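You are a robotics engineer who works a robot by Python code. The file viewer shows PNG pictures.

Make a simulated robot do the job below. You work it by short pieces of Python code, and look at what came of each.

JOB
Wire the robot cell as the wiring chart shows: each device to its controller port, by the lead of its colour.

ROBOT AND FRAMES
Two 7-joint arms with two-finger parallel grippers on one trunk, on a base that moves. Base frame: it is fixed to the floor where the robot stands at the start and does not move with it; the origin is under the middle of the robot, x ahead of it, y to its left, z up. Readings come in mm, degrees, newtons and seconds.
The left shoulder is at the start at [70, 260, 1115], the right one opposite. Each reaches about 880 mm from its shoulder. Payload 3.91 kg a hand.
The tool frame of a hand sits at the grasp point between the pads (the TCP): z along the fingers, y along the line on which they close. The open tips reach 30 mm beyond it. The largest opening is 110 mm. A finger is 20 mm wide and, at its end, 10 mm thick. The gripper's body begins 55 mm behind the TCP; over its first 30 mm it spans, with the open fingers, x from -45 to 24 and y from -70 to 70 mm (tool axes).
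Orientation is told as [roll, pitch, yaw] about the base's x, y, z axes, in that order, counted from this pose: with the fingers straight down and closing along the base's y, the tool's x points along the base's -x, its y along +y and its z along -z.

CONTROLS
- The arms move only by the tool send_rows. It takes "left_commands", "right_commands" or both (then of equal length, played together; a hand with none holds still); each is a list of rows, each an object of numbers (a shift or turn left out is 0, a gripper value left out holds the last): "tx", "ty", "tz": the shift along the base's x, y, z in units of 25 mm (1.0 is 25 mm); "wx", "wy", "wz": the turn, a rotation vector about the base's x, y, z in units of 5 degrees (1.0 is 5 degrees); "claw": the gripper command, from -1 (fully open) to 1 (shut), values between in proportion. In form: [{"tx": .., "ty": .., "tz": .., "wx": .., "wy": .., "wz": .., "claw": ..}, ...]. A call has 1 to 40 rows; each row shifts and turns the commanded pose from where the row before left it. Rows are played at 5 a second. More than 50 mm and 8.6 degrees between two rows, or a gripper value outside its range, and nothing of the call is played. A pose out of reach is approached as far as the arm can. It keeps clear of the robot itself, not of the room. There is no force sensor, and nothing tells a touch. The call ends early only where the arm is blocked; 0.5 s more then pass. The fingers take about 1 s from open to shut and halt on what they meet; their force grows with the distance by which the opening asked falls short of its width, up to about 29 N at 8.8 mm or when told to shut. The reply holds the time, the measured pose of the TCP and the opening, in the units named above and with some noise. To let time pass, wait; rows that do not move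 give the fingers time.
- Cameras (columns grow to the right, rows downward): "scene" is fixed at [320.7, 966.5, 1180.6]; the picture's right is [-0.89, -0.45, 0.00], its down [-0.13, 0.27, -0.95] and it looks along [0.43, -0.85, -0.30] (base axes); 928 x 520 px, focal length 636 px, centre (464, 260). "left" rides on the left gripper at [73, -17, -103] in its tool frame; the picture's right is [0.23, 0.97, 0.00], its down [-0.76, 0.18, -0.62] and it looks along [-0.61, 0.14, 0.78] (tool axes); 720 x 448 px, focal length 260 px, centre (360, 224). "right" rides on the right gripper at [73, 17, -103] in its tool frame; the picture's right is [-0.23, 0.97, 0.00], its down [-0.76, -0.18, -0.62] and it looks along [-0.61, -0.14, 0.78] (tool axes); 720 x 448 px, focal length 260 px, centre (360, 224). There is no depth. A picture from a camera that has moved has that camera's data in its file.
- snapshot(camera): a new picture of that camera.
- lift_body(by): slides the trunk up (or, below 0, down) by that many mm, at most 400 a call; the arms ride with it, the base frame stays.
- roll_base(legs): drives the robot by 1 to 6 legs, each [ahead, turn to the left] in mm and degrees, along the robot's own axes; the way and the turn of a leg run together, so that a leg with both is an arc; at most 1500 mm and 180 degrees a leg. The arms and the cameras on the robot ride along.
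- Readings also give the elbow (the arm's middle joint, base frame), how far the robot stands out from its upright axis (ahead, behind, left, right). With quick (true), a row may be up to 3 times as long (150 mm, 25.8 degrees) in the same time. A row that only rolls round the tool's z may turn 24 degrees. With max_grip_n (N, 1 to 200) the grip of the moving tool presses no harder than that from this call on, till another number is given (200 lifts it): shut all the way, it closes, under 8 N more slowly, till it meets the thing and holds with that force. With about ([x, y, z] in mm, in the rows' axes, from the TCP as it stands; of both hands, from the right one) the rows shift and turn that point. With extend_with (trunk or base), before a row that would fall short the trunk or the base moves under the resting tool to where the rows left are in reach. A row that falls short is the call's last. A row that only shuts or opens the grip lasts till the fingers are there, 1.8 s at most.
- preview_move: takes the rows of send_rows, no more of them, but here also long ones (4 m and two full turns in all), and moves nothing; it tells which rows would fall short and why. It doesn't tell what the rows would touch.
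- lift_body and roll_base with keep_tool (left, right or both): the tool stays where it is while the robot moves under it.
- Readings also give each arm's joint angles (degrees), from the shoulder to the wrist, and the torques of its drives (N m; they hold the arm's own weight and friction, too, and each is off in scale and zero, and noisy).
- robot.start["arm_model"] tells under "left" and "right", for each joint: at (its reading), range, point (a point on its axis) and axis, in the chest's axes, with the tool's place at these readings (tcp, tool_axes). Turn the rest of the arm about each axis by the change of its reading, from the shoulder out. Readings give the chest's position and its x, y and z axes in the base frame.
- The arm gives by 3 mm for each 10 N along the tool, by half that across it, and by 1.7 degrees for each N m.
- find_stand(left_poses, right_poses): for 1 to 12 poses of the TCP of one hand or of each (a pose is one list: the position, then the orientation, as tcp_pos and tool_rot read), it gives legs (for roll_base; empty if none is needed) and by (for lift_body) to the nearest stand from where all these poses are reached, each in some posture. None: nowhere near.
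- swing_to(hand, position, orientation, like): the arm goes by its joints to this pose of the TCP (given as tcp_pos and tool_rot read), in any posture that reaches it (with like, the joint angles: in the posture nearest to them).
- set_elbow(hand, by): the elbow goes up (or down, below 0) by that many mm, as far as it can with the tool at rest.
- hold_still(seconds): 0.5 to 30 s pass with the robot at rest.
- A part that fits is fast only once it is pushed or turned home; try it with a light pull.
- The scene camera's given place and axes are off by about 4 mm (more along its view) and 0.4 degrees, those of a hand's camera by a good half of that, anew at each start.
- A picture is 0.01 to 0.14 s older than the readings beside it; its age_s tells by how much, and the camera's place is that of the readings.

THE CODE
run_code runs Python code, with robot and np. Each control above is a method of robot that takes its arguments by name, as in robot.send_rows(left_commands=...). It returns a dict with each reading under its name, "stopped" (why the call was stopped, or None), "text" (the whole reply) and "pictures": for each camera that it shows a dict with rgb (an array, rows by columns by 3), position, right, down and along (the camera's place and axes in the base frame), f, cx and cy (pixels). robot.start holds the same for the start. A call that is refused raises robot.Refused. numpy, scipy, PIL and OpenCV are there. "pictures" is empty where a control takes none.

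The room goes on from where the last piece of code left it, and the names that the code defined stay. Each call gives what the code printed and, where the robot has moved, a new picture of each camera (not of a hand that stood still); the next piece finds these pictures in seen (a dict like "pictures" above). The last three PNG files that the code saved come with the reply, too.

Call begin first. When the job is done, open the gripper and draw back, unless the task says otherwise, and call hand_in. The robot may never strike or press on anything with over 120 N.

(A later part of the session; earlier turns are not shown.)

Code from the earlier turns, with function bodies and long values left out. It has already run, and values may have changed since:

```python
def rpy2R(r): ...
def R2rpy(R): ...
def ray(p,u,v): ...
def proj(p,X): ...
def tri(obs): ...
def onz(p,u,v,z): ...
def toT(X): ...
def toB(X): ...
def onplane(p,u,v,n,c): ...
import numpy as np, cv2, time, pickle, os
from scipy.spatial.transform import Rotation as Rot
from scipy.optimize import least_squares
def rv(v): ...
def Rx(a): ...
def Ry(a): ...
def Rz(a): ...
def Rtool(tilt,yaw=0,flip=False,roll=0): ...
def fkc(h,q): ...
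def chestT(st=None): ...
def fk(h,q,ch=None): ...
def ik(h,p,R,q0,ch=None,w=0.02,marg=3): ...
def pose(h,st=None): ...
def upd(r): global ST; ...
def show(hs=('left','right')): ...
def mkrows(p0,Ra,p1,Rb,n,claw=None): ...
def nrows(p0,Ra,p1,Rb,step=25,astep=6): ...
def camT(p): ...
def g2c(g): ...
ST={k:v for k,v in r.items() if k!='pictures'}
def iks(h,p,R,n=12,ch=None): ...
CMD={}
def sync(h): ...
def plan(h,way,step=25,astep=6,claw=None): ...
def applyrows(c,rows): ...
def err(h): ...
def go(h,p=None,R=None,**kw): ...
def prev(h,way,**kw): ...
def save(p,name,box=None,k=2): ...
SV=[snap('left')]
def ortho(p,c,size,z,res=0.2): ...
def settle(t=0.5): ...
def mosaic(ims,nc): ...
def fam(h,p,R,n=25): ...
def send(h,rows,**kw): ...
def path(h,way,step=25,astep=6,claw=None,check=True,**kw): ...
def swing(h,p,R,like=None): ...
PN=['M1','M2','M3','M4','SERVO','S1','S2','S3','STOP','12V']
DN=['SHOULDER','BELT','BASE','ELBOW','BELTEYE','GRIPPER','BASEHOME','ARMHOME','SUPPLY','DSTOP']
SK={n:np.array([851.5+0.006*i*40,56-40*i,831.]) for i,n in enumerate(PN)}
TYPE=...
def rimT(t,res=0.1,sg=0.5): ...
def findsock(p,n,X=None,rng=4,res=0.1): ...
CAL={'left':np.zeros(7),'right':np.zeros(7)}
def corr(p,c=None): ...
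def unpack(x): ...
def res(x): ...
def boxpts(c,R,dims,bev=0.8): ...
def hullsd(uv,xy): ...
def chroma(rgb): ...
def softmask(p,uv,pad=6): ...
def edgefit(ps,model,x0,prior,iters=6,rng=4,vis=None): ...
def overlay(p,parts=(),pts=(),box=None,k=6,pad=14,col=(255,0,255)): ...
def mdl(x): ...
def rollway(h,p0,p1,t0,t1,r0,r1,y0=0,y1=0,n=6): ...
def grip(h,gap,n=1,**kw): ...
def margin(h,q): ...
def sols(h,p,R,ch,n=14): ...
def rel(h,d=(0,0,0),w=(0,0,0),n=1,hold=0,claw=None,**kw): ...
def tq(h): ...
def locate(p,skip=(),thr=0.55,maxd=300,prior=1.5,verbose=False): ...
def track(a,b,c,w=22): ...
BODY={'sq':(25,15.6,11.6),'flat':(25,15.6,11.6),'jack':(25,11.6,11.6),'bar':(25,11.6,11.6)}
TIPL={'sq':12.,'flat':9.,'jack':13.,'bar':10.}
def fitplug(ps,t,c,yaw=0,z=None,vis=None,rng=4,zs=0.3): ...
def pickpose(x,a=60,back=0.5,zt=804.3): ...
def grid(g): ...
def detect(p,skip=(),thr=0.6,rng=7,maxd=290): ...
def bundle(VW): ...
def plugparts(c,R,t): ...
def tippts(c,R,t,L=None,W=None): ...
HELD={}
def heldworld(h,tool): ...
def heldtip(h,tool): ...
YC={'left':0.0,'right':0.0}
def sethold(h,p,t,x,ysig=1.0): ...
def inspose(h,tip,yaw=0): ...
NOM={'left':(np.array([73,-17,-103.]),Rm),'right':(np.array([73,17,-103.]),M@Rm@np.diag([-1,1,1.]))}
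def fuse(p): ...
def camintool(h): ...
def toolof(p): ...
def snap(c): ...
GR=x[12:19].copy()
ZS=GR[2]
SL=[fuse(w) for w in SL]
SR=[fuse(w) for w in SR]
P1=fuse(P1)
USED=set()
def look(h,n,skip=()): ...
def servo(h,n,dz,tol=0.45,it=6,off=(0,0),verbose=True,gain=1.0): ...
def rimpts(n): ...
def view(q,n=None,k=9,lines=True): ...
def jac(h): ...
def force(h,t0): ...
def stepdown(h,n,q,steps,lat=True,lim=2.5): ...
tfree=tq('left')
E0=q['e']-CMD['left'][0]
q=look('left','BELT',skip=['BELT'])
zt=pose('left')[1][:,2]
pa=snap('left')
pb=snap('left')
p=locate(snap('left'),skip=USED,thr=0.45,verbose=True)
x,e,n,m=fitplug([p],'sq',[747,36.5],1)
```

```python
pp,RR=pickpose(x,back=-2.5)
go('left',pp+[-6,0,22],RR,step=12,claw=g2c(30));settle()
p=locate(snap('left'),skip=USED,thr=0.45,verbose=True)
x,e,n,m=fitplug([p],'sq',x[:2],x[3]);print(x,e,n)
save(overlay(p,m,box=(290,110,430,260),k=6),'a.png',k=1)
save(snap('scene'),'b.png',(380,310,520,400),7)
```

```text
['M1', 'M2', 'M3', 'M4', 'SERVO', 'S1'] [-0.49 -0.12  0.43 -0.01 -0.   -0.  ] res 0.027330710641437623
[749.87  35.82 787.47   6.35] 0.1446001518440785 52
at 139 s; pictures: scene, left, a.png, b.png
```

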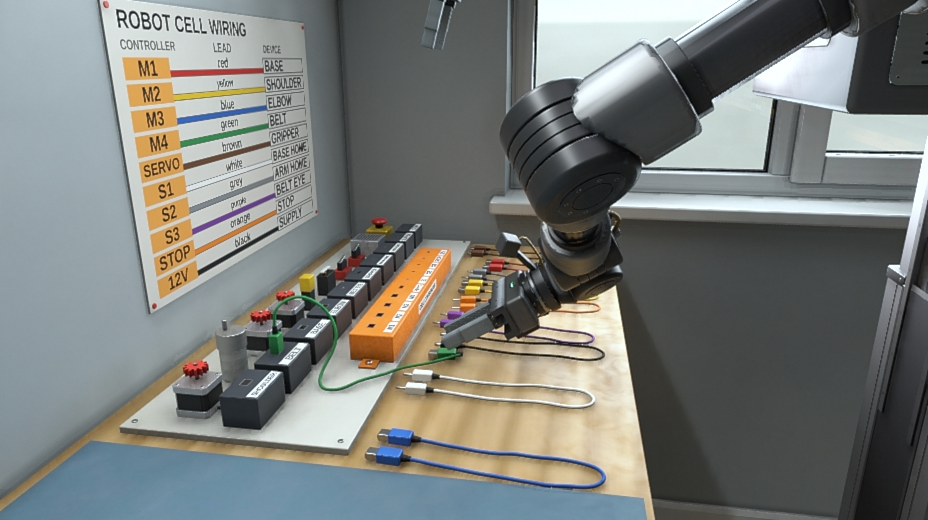

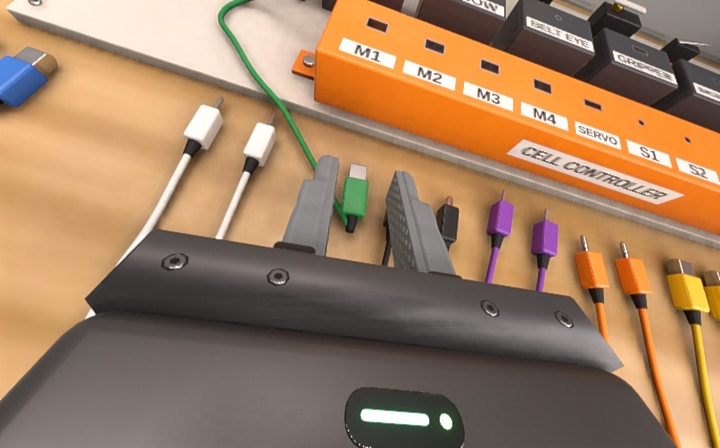

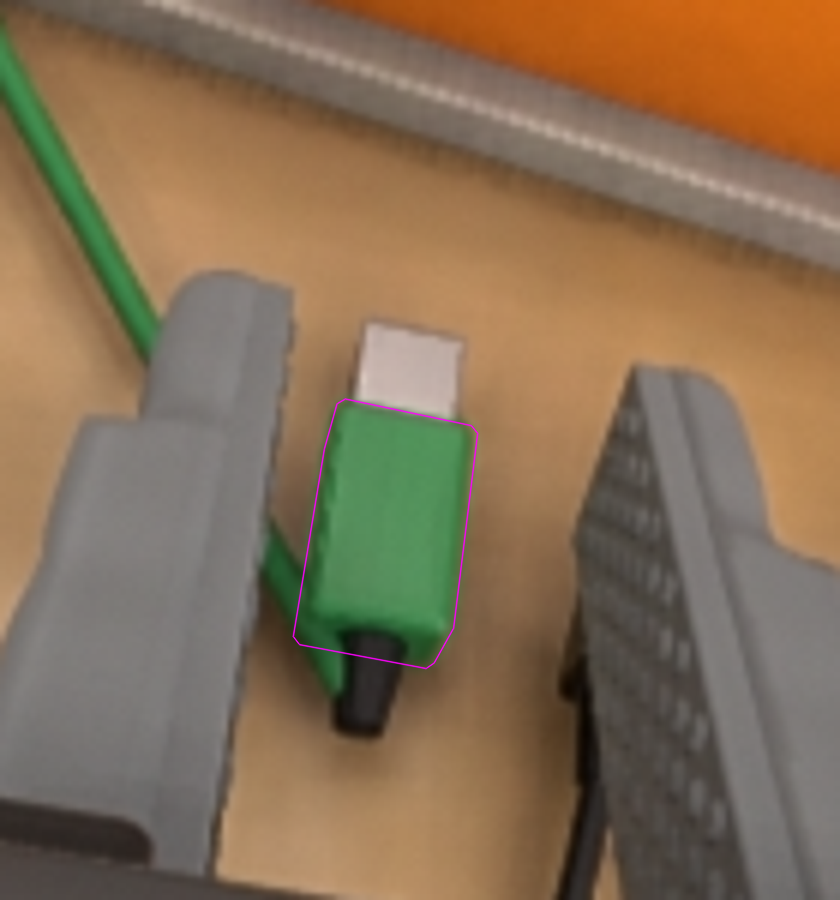

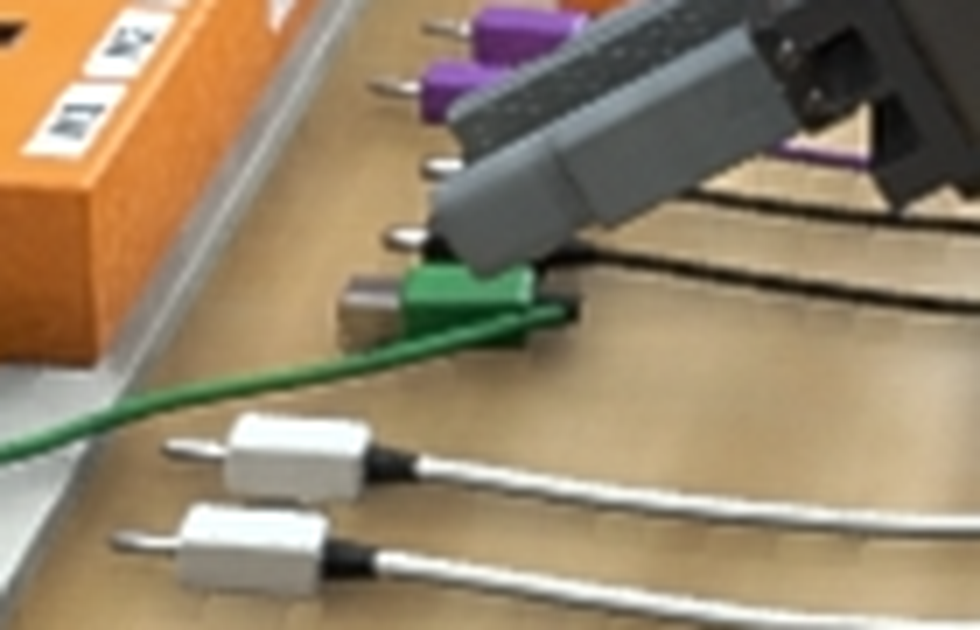

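```python
pp,RR=pickpose(x,back=-2.5);print(pp)
def tipfix(h,pp,RR,skip=(),**kw):
    """one camera-guided correction of the tool to pp"""
    q=locate(snap(h),skip=USED|set(skip),thr=0.45,prior=0.8);t,R=toolof(q)
    w=Rot.from_matrix(RR@R.T).as_rotvec(degrees=True);d=pp-t
    rel(h,d,w,n=max(1,int(np.ceil(np.linalg.norm(d)/7))),hold=1,**kw);return d
print(tipfix('left',pp+[0,0,16],RR,claw=g2c(21.5)));t0=tq('left')
for dz in (8,3,0):
    print(tipfix('left',pp+[0,0,dz],RR),force('left',t0),err('left')[1])
p=locate(snap('left'),skip=USED,thr=0.45,prior=.8);print(toolof(p)[0]-pp)
x2,e,n,m=fitplug([p],'sq',x[:2],x[3],rng=2.5);print(x2,e,n)
save(overlay(p,m,box=(290,110,430,260),k=6),'a.png',k=1)
save(snap('scene'),'b.png',(380,310,520,400),7)
```

```text
[731.5   33.78 804.3 ]
[ 5.46  1.83 -5.03]
[ 0.18 -0.53 -7.16] [-0.79  0.05  0.69] [ 0.17 -0.08  0.26]
[-0.84 -0.77 -6.  ] [-2.03 -0.38 -2.26] [ 0.31 -0.29  0.49]
[ 0.49  0.11 -2.94] [-0.1  -1.92 -8.16] [ 0.16 -0.54  0.37]
[0.65 0.23 1.46]
[750.44  36.24 787.51   6.36] 0.2353109202718539 58
at 141 s; pictures: scene, left, a.png, b.png
```

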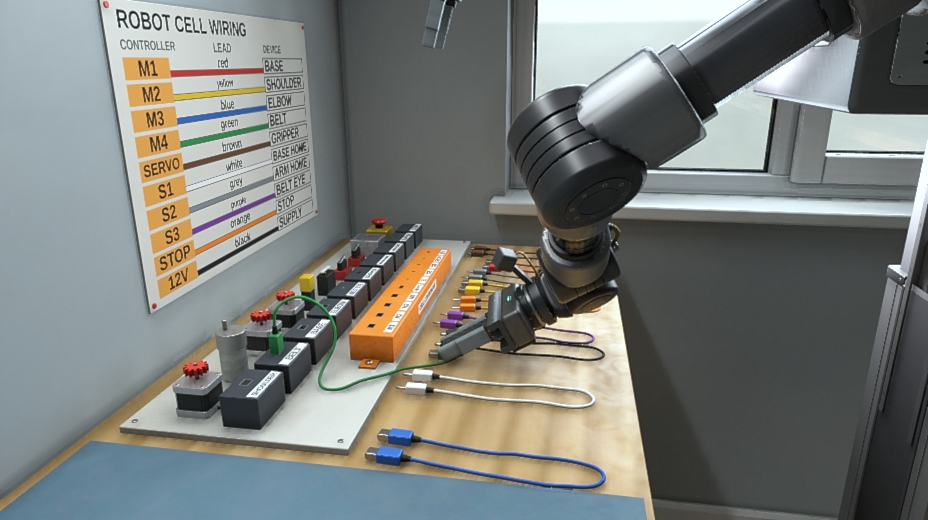

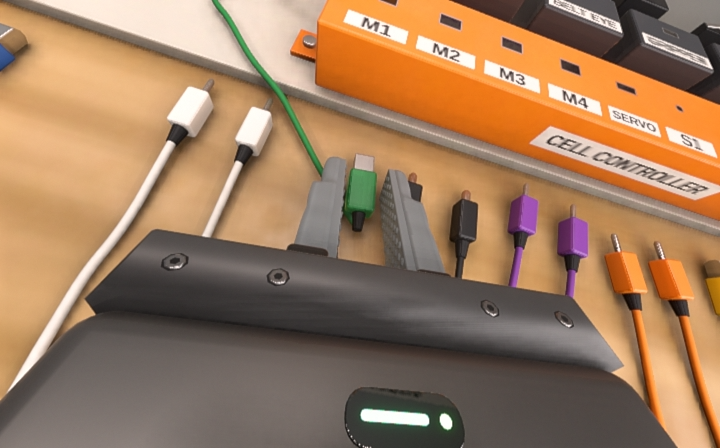

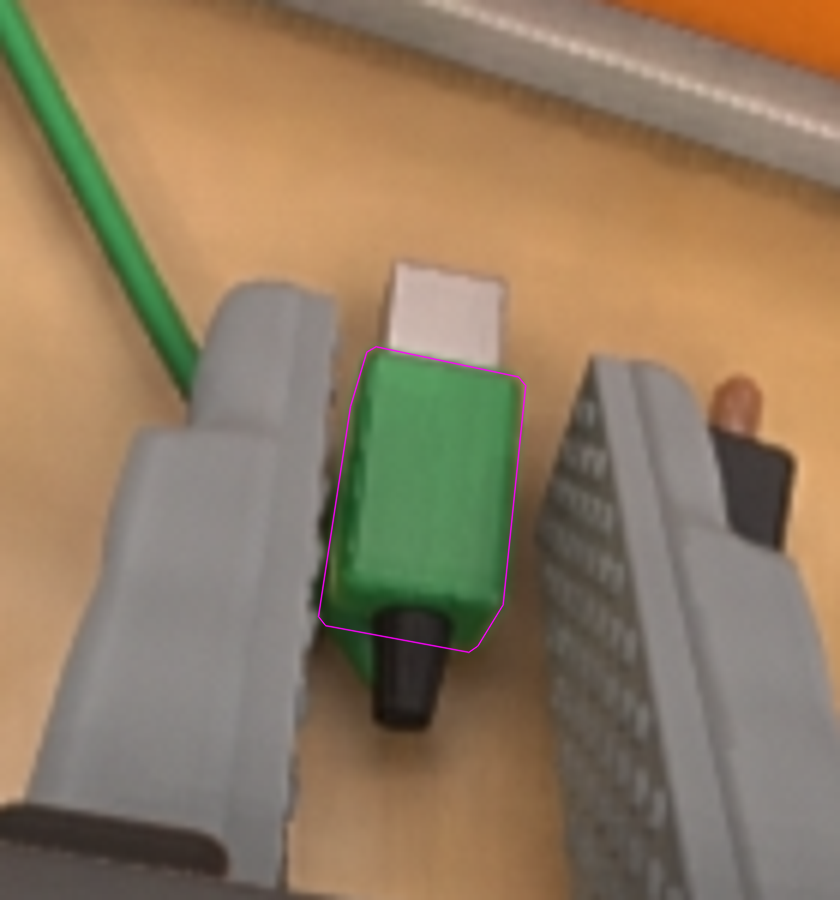

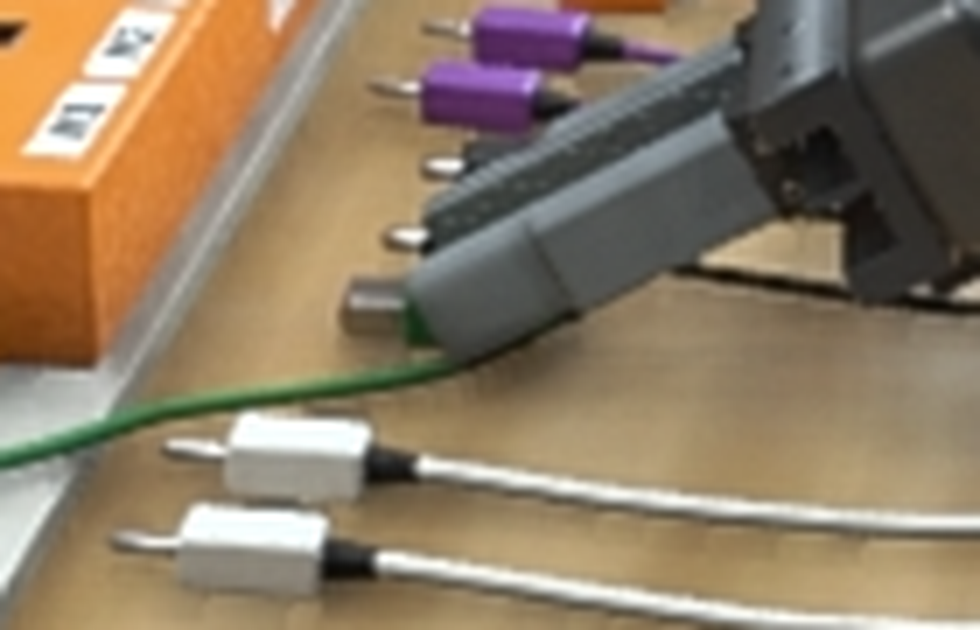

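```python
rel('left',(0,0,1.2),hold=1);print(force('left',t0))
send('left',[dict(claw=1.0)]);settle();print(ST['left_finger_gap'],force('left',t0))
P1l=locate(snap('left'),skip=USED,thr=0.45,prior=.8,verbose=True)
YC['left']=0.2
print(sethold('left',P1l,'sq',x2),HELD['left']['c'])
rel('left',(0,0,35),n=4);settle();P2=snap('left');print(ST['left_finger_gap'])
save(mosaic([overlay(w,plugparts(*heldworld('left',toolof(w)),'sq'),box=(330,135,400,240),k=8) for w in (P1l,P2)],2),'a.png',k=1)
```

```text
[-0.19 -1.75 -8.04]
15.3 [-0.14 -3.27 -6.16]
['M2', 'M3', 'M4', 'SERVO', 'S1'] [-0.55 -0.11  0.09 -0.02  0.   -0.01] res 0.02777731605325613
(array([-1.95, -0.11]), 0.5837073921282363, 40) [-7.83  0.09 24.77]
15.2
at 145 s; pictures: scene, left, a.png
```

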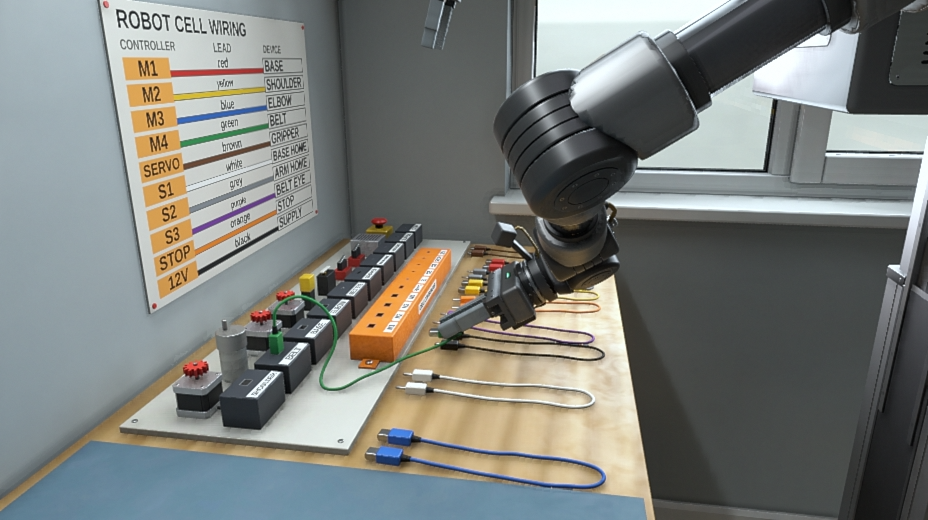

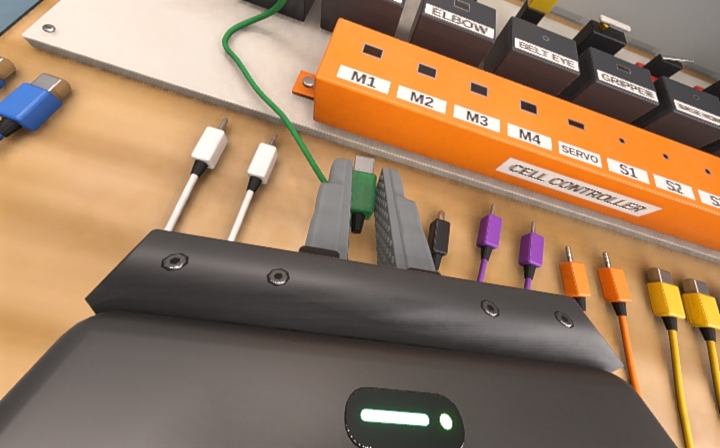

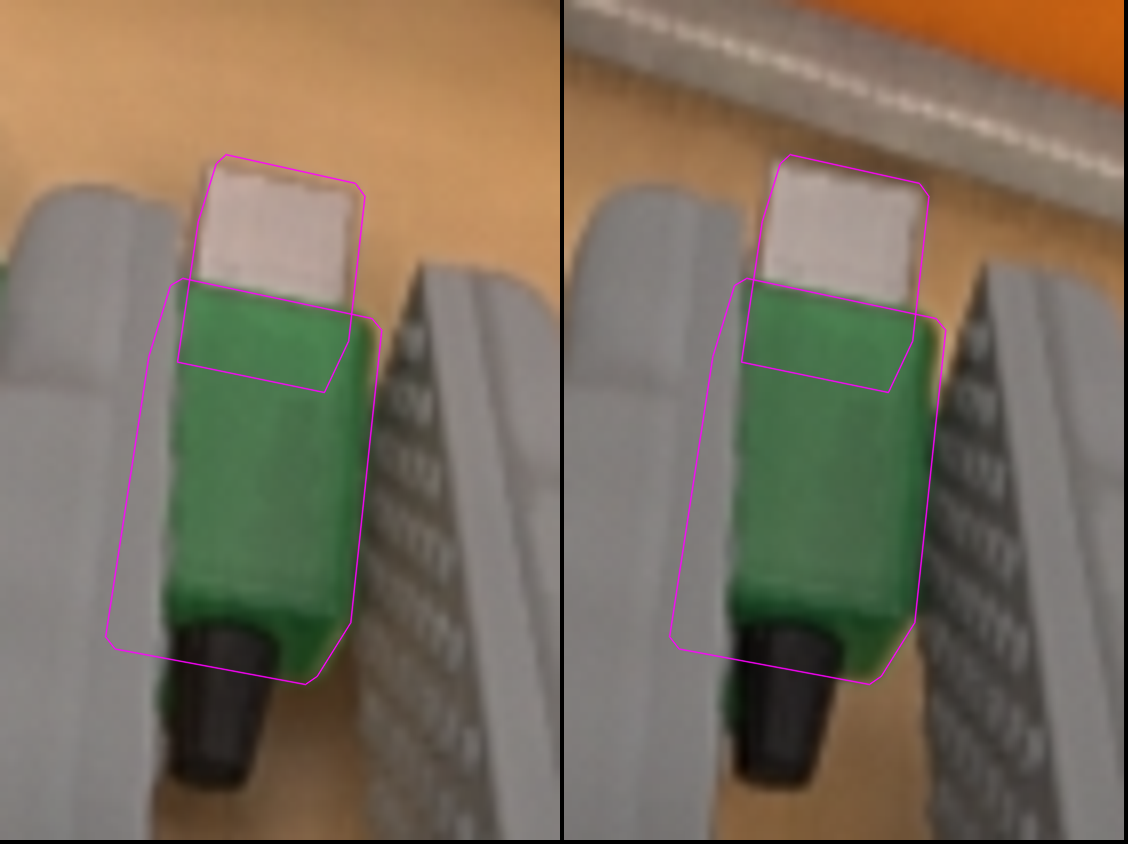

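```python
sc=[]
way=[([770,30,930],Rtool(40,0,True))]+rollway('left',[770,30,930],[810,0,960],40,20,180,0)
path('left',way[:4],astep=8,step=20);sc.append(snap('scene'))
path('left',way[4:],astep=8,step=20);sc.append(snap('scene'))
pi,Ri=inspose('left',SK['M4']+[0,0,35],0.3)
go('left',pi,Ri,step=15);settle();show(['left'])
q=look('left','M4');print(q['e'],len(q['ob']))
save(mosaic([w['rgb'][170:430,230:560] for w in sc],2),'a.png',k=2.2)
```

```text
left p [832.41 -65.8  907.  ] z [ 0.5   0.01 -0.87] x [-0.87 -0.   -0.5 ] gap 15.2 q [40.1, -11.8, -48.5, 64.8, 1.1, -80.6, 48.7] elb [ 529.  162. 1052.]
[-1.16  2.01 34.88] 11
at 154 s; pictures: scene, left, a.png
```

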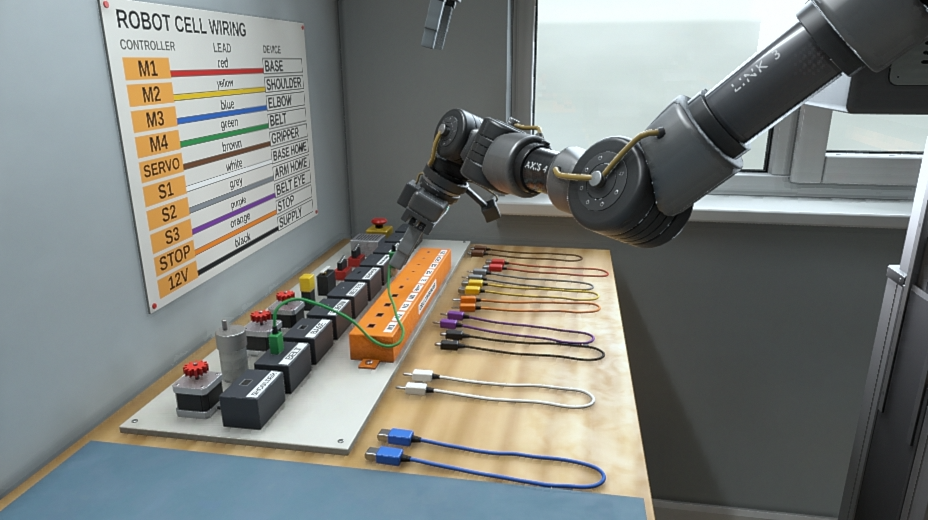

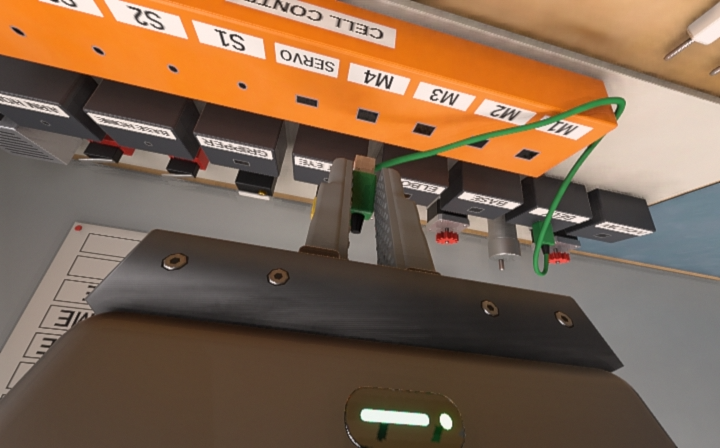

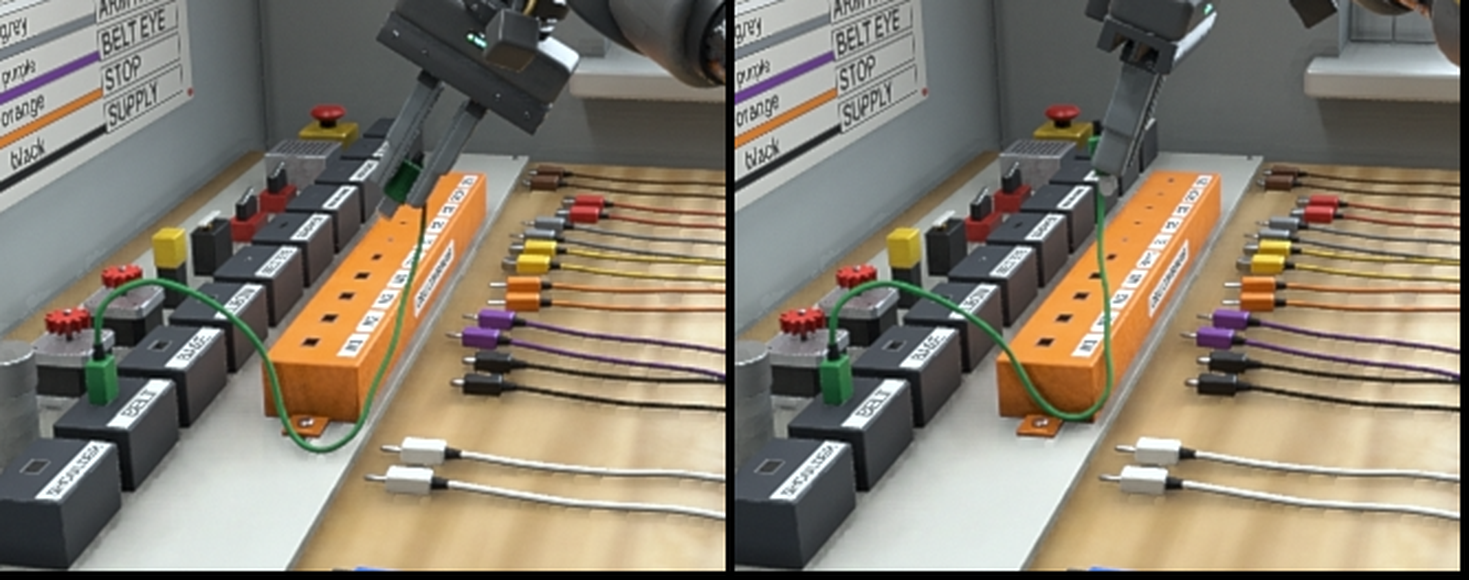

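```python
q=servo('left','M4',12,tol=1,it=3)
q=servo('left','M4',4)
save(mosaic([view(q,'M4',10),overlay(q,[],box=(320,100,470,240),k=5)],2),'a.png',k=1)
save(snap('scene'),'b.png',(340,250,440,370),7)
```

```text
servo [-1.15  2.01 34.88] 11
  servo [-0.65 -1.02 12.65] 10
  servo [ 0.05  0.38 12.09] 10
  servo [ 0.04  0.38 12.11] 9
  servo [0.61 0.3  4.04] 9
  servo [0.17 0.11 3.57] 9
at 157 s; pictures: scene, left, a.png, b.png
```

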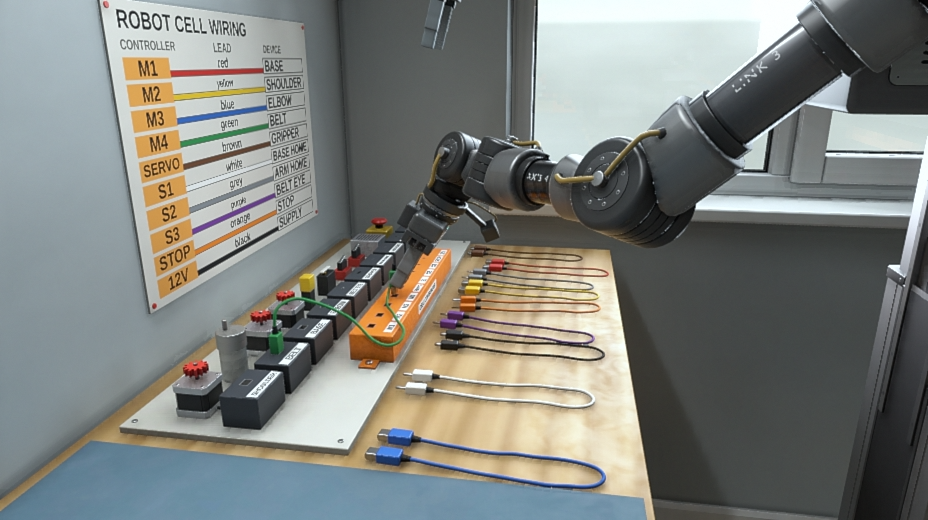

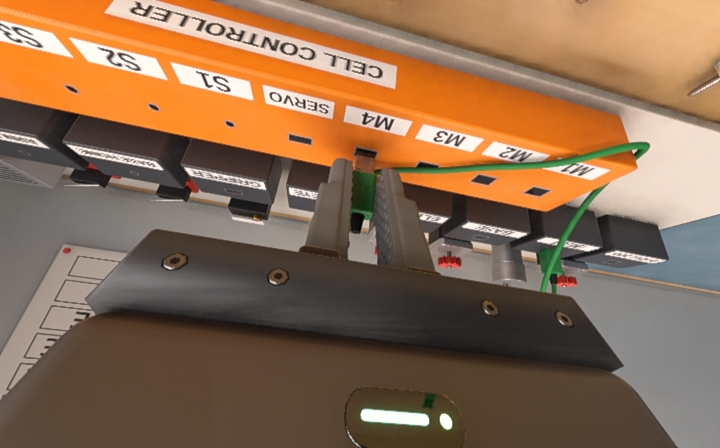

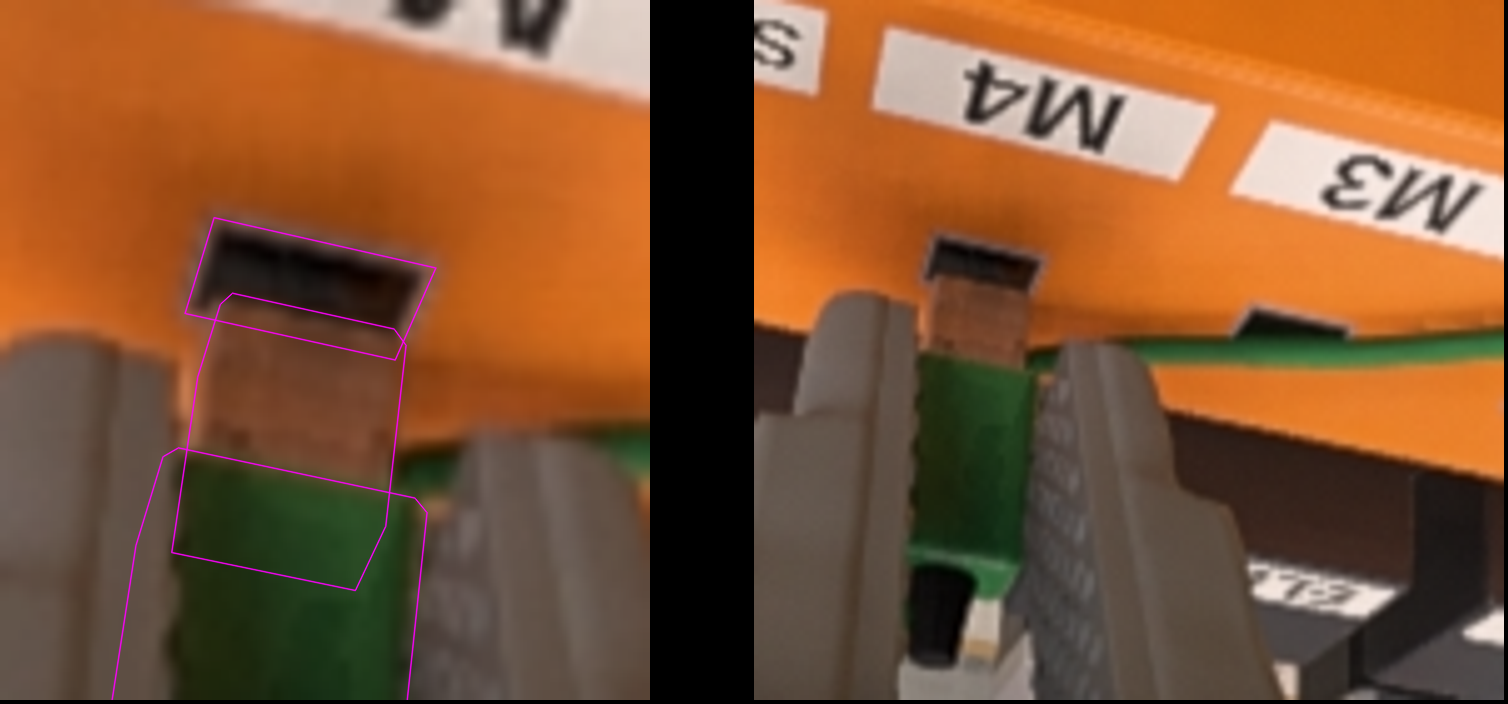

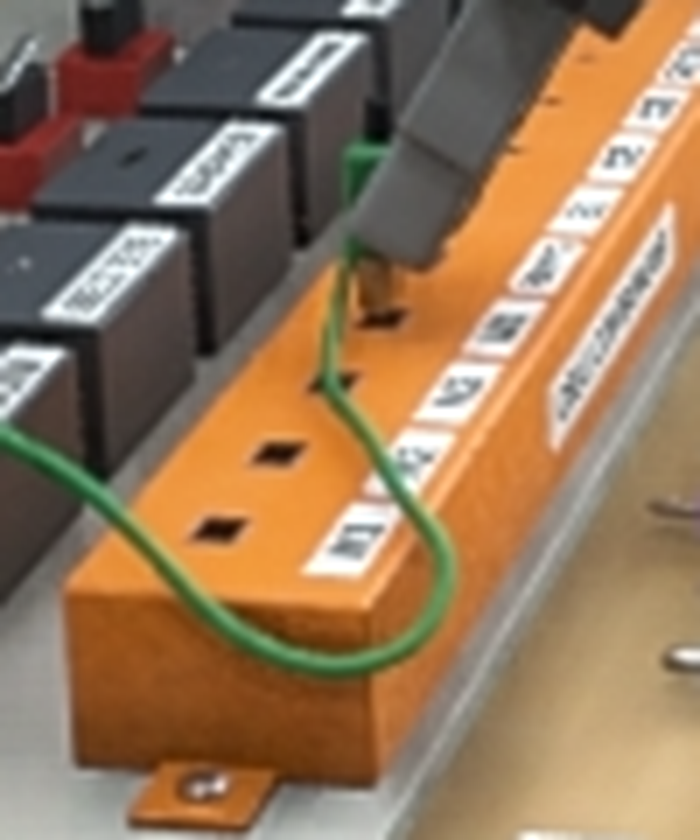

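```python
lib17='''
def push(h,n,q,fmax=22,depth=None,verbose=True,lag0=3.0):
    """from ~4 mm above the socket: enter, then press home. returns picture, state"""
    D=depth or TIPL[HELD[h]['t']]-0.35
    E0=q['e']-CMD[h][0];t0=tq(h);PUSH.update(E0=E0,t0=t0);state='?';last=[]
    for i in range(30):
        e=q['e'];ex=E0+CMD[h][0]
        d=np.array([-e[0],-e[1],0])*(0.7 if e[2]>0.6 else 0)
        rel(h,d+[0,0,-(1.5 if e[2]>-3 else 2.0)],hold=1);q=look(h,n,skip=[n]);ex=E0+CMD[h][0];F=force(h,t0);e=q['e']
        if verbose: print('  tip',e.round(1),'cmd',ex.round(1),'F',F.round(0),len(q['ob']))
        last.append(e[2])
        if e[2]>-3 and e[2]-ex[2]>lag0: state='held up at the mouth';break
        if e[2]<-(D-0.7) and e[2]-ex[2]>6.5 and abs(last[-1]-last[-2])<0.3: state='home';break
        if F[2]<-fmax or e[2]-ex[2]>13: state='force limit';break
    print(state,q['e']);return q,state
PUSH={}
def unload(h,n,q,extra=0.5):
    ex=PUSH['E0']+CMD[h][0];d=q['e']-ex
    rel(h,(0,0,d[2]+extra),n=2,hold=1);q=look(h,n,skip=[n]);print('unloaded',q['e'],force(h,PUSH['t0']).round(1));return q
'''
open('lib17.py','w').write(lib17);exec(lib17)
q,state=push('left','M4',q)
save(mosaic([view(q,'M4',10),overlay(q,[],box=(320,100,470,240),k=5)],2),'a.png',k=1)
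save(snap('scene'),'b.png',(340,250,440,370),7)
```

```text
tip [-0.2 -0.2  3. ] cmd [0.  0.  2.1] F [ 1. -1. -1.] 9
  tip [ 0.2 -0.3  1.1] cmd [0.2 0.2 0.6] F [ 1. -1. -0.] 9
  tip [ 0.4 -0.4 -0.6] cmd [ 0.1  0.4 -0.9] F [-0. -0.  1.] 9
  tip [-0.2  0.  -1.5] cmd [ 0.1  0.4 -2.4] F [-1. -0. -1.] 9
  tip [-0.2  0.1 -2.7] cmd [ 0.1  0.4 -3.9] F [ 1. -1. -4.] 9
  tip [-0.1 -0.1 -3.4] cmd [ 0.1  0.4 -5.4] F [ 1. -2. -5.] 9
  tip [-0.1 -0.  -5.4] cmd [ 0.1  0.4 -7.4] F [ 1. -2. -4.] 9
  tip [-0.2 -0.1 -6.3] cmd [ 0.1  0.4 -9.4] F [ 2. -2. -7.] 9
  tip [-0.2 -0.1 -7. ] cmd [  0.1   0.4 -11.4] F [ 2. -3. -9.] 9
  tip [-0.1 -0.1 -7.6] cmd [  0.1   0.4 -13.4] F [  2.  -3. -11.] 9
  tip [-0.1 -0.1 -8.7] cmd [  0.1   0.4 -15.4] F [  2.  -3. -13.] 9
  tip [ -0.1  -0.1 -11.3] cmd [  0.1   0.4 -17.4] F [  3.  -3. -11.] 9
  tip [ -0.   -0.1 -12.6] cmd [  0.1   0.4 -19.4] F [  4.  -4. -13.] 8
  tip [  0.   -0.1 -12.7] cmd [  0.1   0.4 -21.4] F [  1.  -4. -15.] 8
home [  0.03  -0.12 -12.66]
at 165 s; pictures: scene, left, a.png, b.png
```

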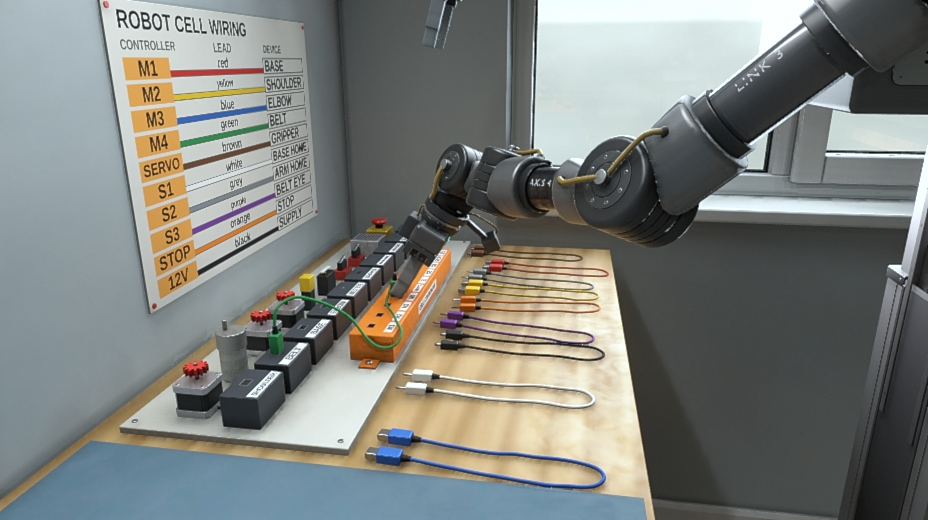

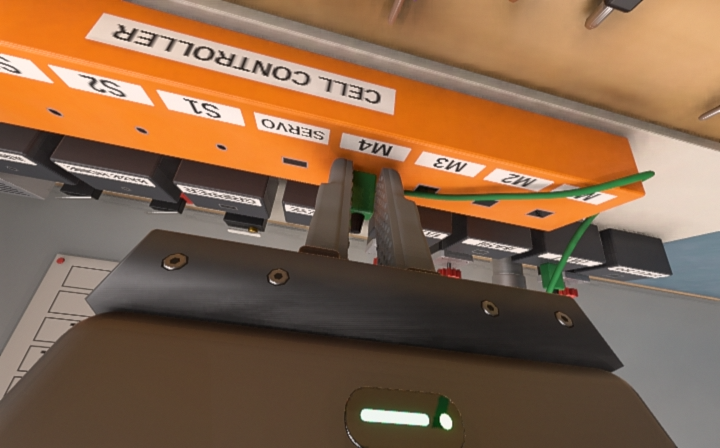

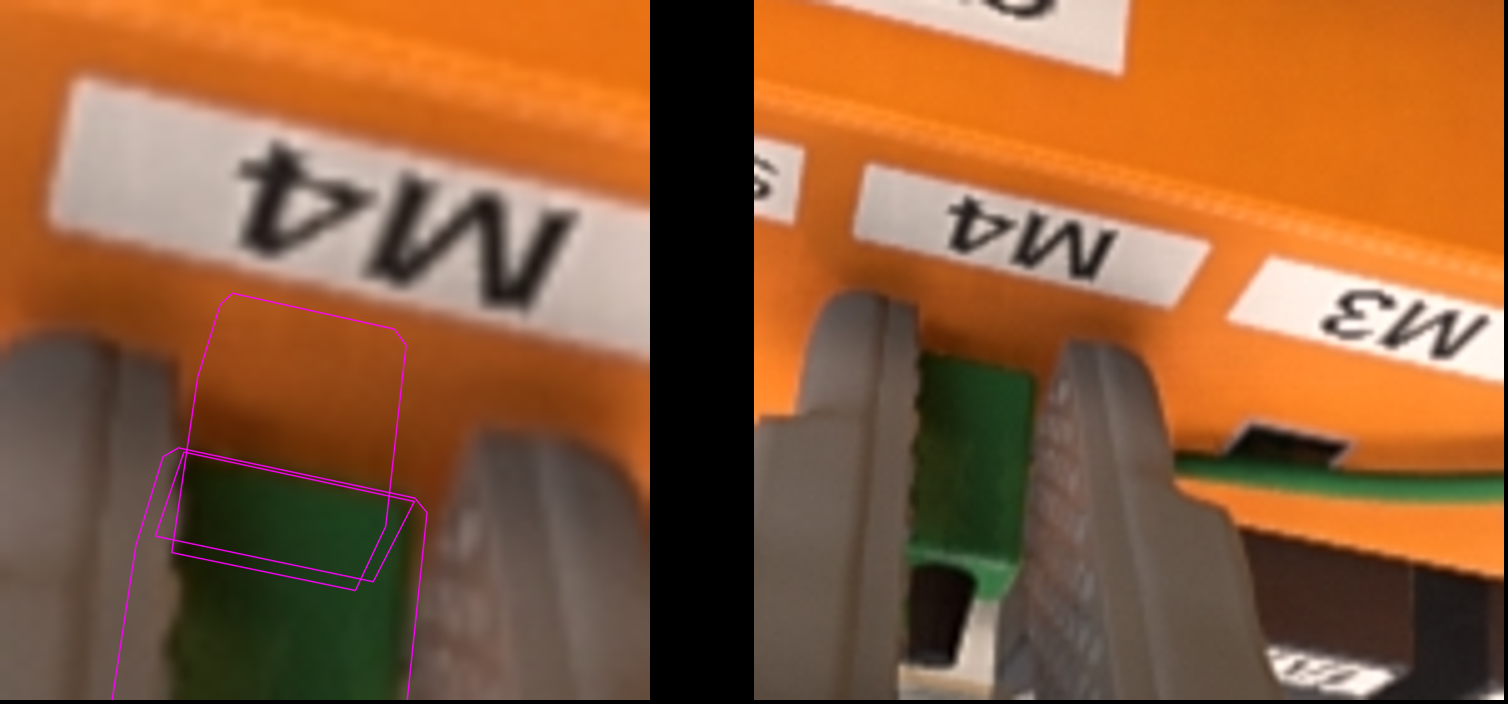

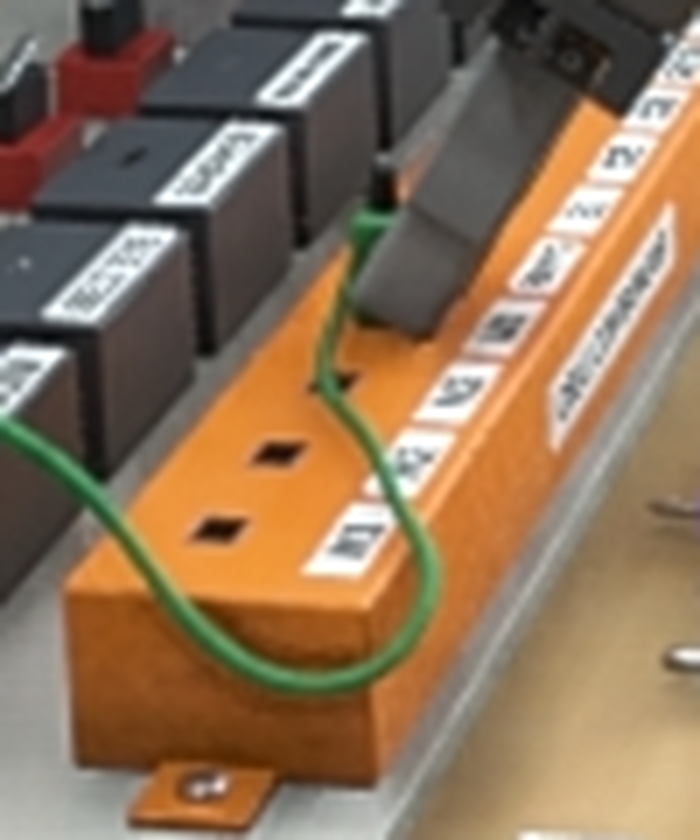

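```python
lib18='''
RUP=np.stack([[0,0,-1.],[0,-1,0],[-1,0,0]],1)
SEAT={}
def seatfit(ps,n,yaw=0,vis=None):
    t=TYPE[n];m=lambda y:[boxpts(SK[n]+[0,y[2],12.5+y[0]],Rz(y[1])@RUP,BODY[t])]
    y,e,k=edgefit(ps,m,[0.2,yaw,0],[3,1 if t in('sq','flat') else 8,0.4],rng=3,vis=vis)
    return y,e,m(y)
def release(h,n,q,gap=None,back=(32,70),yaw=0):
    q=unload(h,n,q)
    w=BODY[HELD[h]['t']][1]
    send(h,[dict(claw=g2c(gap or w+9))]);USED.add(n)
    zt=pose(h)[1][:,2]
    rel(h,-zt*back[0],n=4,hold=1);pa=locate(snap(h),skip=USED,thr=.5,prior=.8)
    y,e,m=seatfit([pa],n,yaw);SEAT[n]=y;print('gap under body',y,e,len(pa['ob']))
    if back[1]: rel(h,-zt*back[1],n=5,hold=1)
    return overlay(pa,m,k=7)
'''
open('lib18.py','w').write(lib18);exec(lib18)
print('BELT',seatfit([locate(pa,skip=USED),locate(pb,skip=USED)],'BELT')[:2])
im=release('left','M4',q);save(im,'a.png',k=1)
```

```text
BELT (array([ 0.3 ,  0.77, -0.22]), 0.1240217243597838)
unloaded [ -0.04  -0.1  -12.66] [ 0.7 -2.2 -3. ]
gap under body [ 0.04  0.11 -0.42] 0.17993303185686887 9
at 169 s; pictures: scene, left, a.png
```

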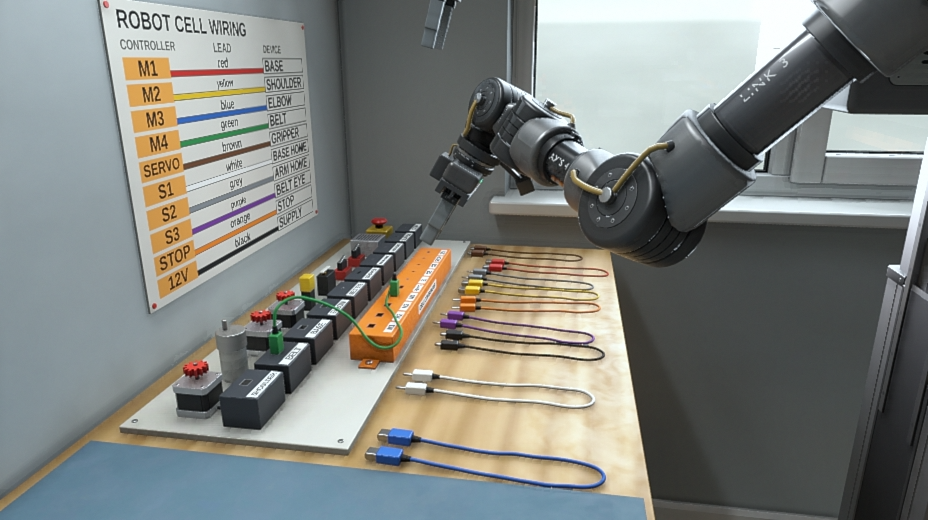

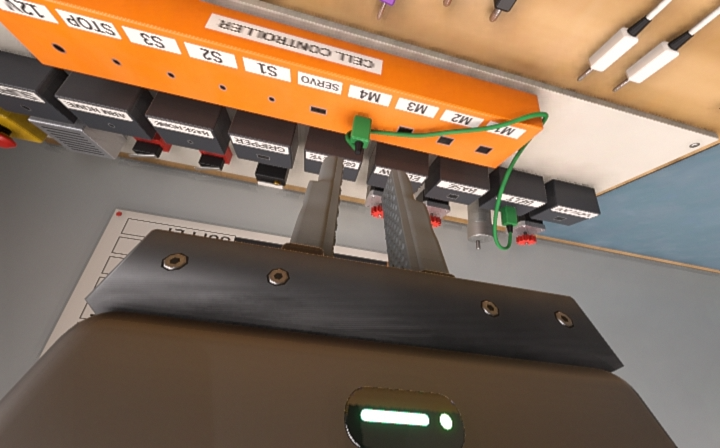

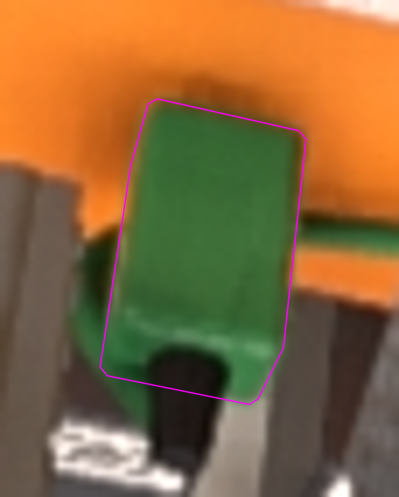

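```python
USED_bak=set(USED)
refs=[locate(w,thr=.5,prior=.6) for w in SR[1:]+SL+[fuse(w) for w in SV[1:]]]
refs=[w for w in refs if len(w['ob'])>=3];print(len(refs))
def fingermask():
    m={}
    for h in('left','right'):
        a=np.ones((448,720),np.uint8)
        poly=np.array([[0,448],[0,300],[60,270],[95,230],[140,205],[205,155],[245,132],[268,138],[268,190],[235,236],[475,268],[444,212],[462,180],[482,184],[520,222],[565,288],[720,330],[720,448]])
        if h=='right': poly=np.c_[720-poly[:,0],poly[:,1]]
        cv2.fillPoly(a,[poly.astype(np.int32)],0);m[h]=cv2.erode(a,np.ones((7,7),np.uint8))
    return m
FM=fingermask()
REFC=(890,-127);REFS=(170,820);RES=0.2
st=[];wt=[]
for w in refs:
    o=ortho(w,REFC,REFS,ZS,RES).astype(np.float32)
    mk=ortho({**w,'rgb':FM[w['hand']]*255},REFC,REFS,ZS,RES)>250
    H,W=mk.shape;jj,ii=np.meshgrid(np.arange(W),np.arange(H))
    X=np.stack([REFC[0]-(ii-(H-1)/2)*RES,REFC[1]-(jj-(W-1)/2)*RES,np.full(ii.shape,ZS)],-1)-w['position']
    d=np.linalg.norm(X,axis=-1);dep=X@w['along']
    ww=mk*(dep>20)*(abs(X[...,2])/np.maximum(dep,20)**3*1e4)**2.5
    st.append(o*ww[...,None]);wt.append(ww)
REF=(sum(st)/(sum(wt)[...,None]+1e-12)).clip(0,255).astype(np.uint8)
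save(REF,'a.png',k=0.45)
```

```text
17
at 169 s; pictures: a.png
```

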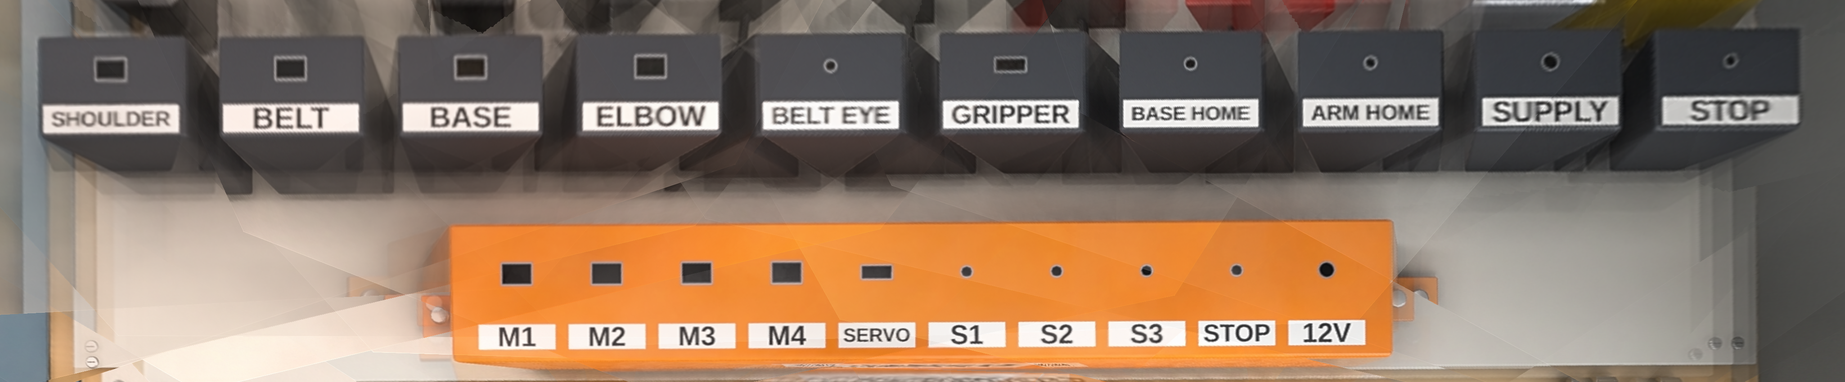

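```python
lib19='''
PATCH=[]
for n in PN:
    for dv in(-9,9): PATCH.append((n,SK[n]+[-28,dv,0],(15,21)))
for n in DN:
    for dv in(-20,0,20): PATCH.append((n,SK[n]+[-21,dv,0],(14,23)))
def refpatch(X,sz):
    H,W=REF.shape[:2];i=(H-1)/2-(X[0]-REFC[0])/RES;j=(W-1)/2-(X[1]-REFC[1])/RES
    return cv2.getRectSubPix(REF[...,2].astype(np.float32),(int(sz[1]/RES)|1,int(sz[0]/RES)|1),(float(j),float(i)))
RP=[refpatch(X,sz) for _,X,sz in PATCH]
def findlabel(p,k,rng=3.6):
    n,X,sz=PATCH[k];T=RP[k];m_=int(rng/RES)
    d=X-p['position']
    if d@p['along']<30: return None
    cs=proj(p,X+np.array([[a*sz[0]/2,b*sz[1]/2,0] for a in(-1,1) for b in(-1,1)]))
    if cs[:,0].min()<2 or cs[:,0].max()>718 or cs[:,1].min()<2 or cs[:,1].max()>300: return None
    o=ortho(p,X[:2],((T.shape[0]+2*m_)*RES+1e-6,(T.shape[1]+2*m_)*RES+1e-6),ZS,RES)[...,2].astype(np.float32)
    m=cv2.matchTemplate(cv2.GaussianBlur(o,(0,0),1.5),cv2.GaussianBlur(T,(0,0),2),cv2.TM_CCOEFF_NORMED)
    i,j=np.unravel_index(m.argmax(),m.shape)
    if not(0<i<m.shape[0]-1 and 0<j<m.shape[1]-1): return None
    di=0.5*(m[i-1,j]-m[i+1,j])/(m[i-1,j]-2*m[i,j]+m[i+1,j]);dj=0.5*(m[i,j-1]-m[i,j+1])/(m[i,j-1]-2*m[i,j]+m[i,j+1])
    Y=X+np.array([-(i+di-m_)*RES,-(j+dj-m_)*RES,0])
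    return proj(p,Y),float(m.max())
def locate(p,skip=(),thr=0.55,maxd=300,prior=0.8,verbose=False,socks=True,labels=True):
    ob=[]
    for n in SK:
        if not socks or n in skip or n in USED or np.linalg.norm(SK[n]-p['position'])>maxd: continue
        o=findsock(p,n,rng=3.5)
        if o and o[2]>max(thr,0.5): ob.append((SK[n],o[1]))
    for k,(n,X,sz) in enumerate(PATCH):
        if not labels or np.linalg.norm(X-p['position'])>maxd-40: continue
        o=findlabel(p,k)
        if o and o[1]>0.86: ob.append((X,o[0]))
    def mk(x):
        q=dict(p);q['position']=p['position']+x[:3];R=rv(np.radians(x[3:]))
        for k in('right','down','along'): q[k]=R@p[k]
        return q
    XX=np.array([o[0] for o in ob]).reshape(-1,3);UV=np.array([o[1] for o in ob]).reshape(-1,2)
    def f(x): return np.r_[((proj(mk(x),XX)-UV)/0.2).ravel(),x[:3]/prior,x[3:]/0.06]
    o=least_squares(f,np.zeros(6),loss='soft_l1');o=least_squares(f,o.x,loss='cauchy')
    q=mk(o.x);q['shift']=o.x;q['ob']=ob
    if verbose: print(len(ob),'marks',o.x,'res',np.median(np.abs(o.fun[:2*len(ob)]))*0.2 if ob else None)
    return q
'''
open('lib19.py','w').write(lib19);exec(lib19)
for w in (pa,pb,P2,q,P1):
    w=fuse(w);t=time.time()
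    locate(w,labels=False,verbose=True);locate(w,socks=False,verbose=True);print(time.time()-t)
pickle.dump(dict(CAL=CAL,GR=GR,SK=SK,REF=REF,NOM=NOM),open('cal.pkl','wb'))
```

```text
3 marks [-0.11 -0.54  0.74 -0.04 -0.    0.03] res 0.04695822428159602
10 marks [-0.15 -0.48  0.75 -0.07 -0.    0.02] res 0.02456621398448533
0.3050694465637207
3 marks [ 0.74 -0.52 -0.25  0.01 -0.   -0.02] res 0.034214195861508756
8 marks [ 0.81 -0.52 -0.3   0.   -0.   -0.02] res 0.02882058269682375
0.12372422218322754
5 marks [ 0.13  0.16 -0.13  0.01  0.    0.01] res 0.03191464671425592
10 marks [ 0.2   0.11 -0.12 -0.01 -0.    0.03] res 0.01637369939216171
0.15779852867126465
8 marks [ 0.42  0.15 -0.22  0.05  0.03  0.1 ] res 0.06800050486215525
13 marks [ 0.41  0.4  -0.12  0.02 -0.    0.04] res 0.05805251763047181
0.32553887367248535
3 marks [ 0.39 -0.72  0.76  0.01 -0.01 -0.01] res 0.030596744818183197
9 marks [ 0.51 -0.83  0.8  -0.   -0.01  0.  ] res 0.025524255660670292
0.1337127685546875
at 169 s; pictures: none, as the robot has not moved
```

```python
go('left',[880,20,965],Rtool(12,-10),claw=-1);settle();show(['left'])
p=locate(snap('left'),verbose=True)
save(ortho(p,(880,50),(200,400),ZS+2,0.28),'a.png',k=1)
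```

```text
left p [880.77  18.94 966.8 ] z [ 0.2  -0.04 -0.98] x [-0.96  0.17 -0.21] gap 110.1 q [47.5, -15.5, -15.6, 57.8, -8.4, -95.3, 20.1] elb [ 563.  152. 1092.]
8 marks [-0.34  0.59 -0.28 -0.    0.02  0.  ] res 0.030496124500544397
at 171 s; pictures: scene, left, a.png
```

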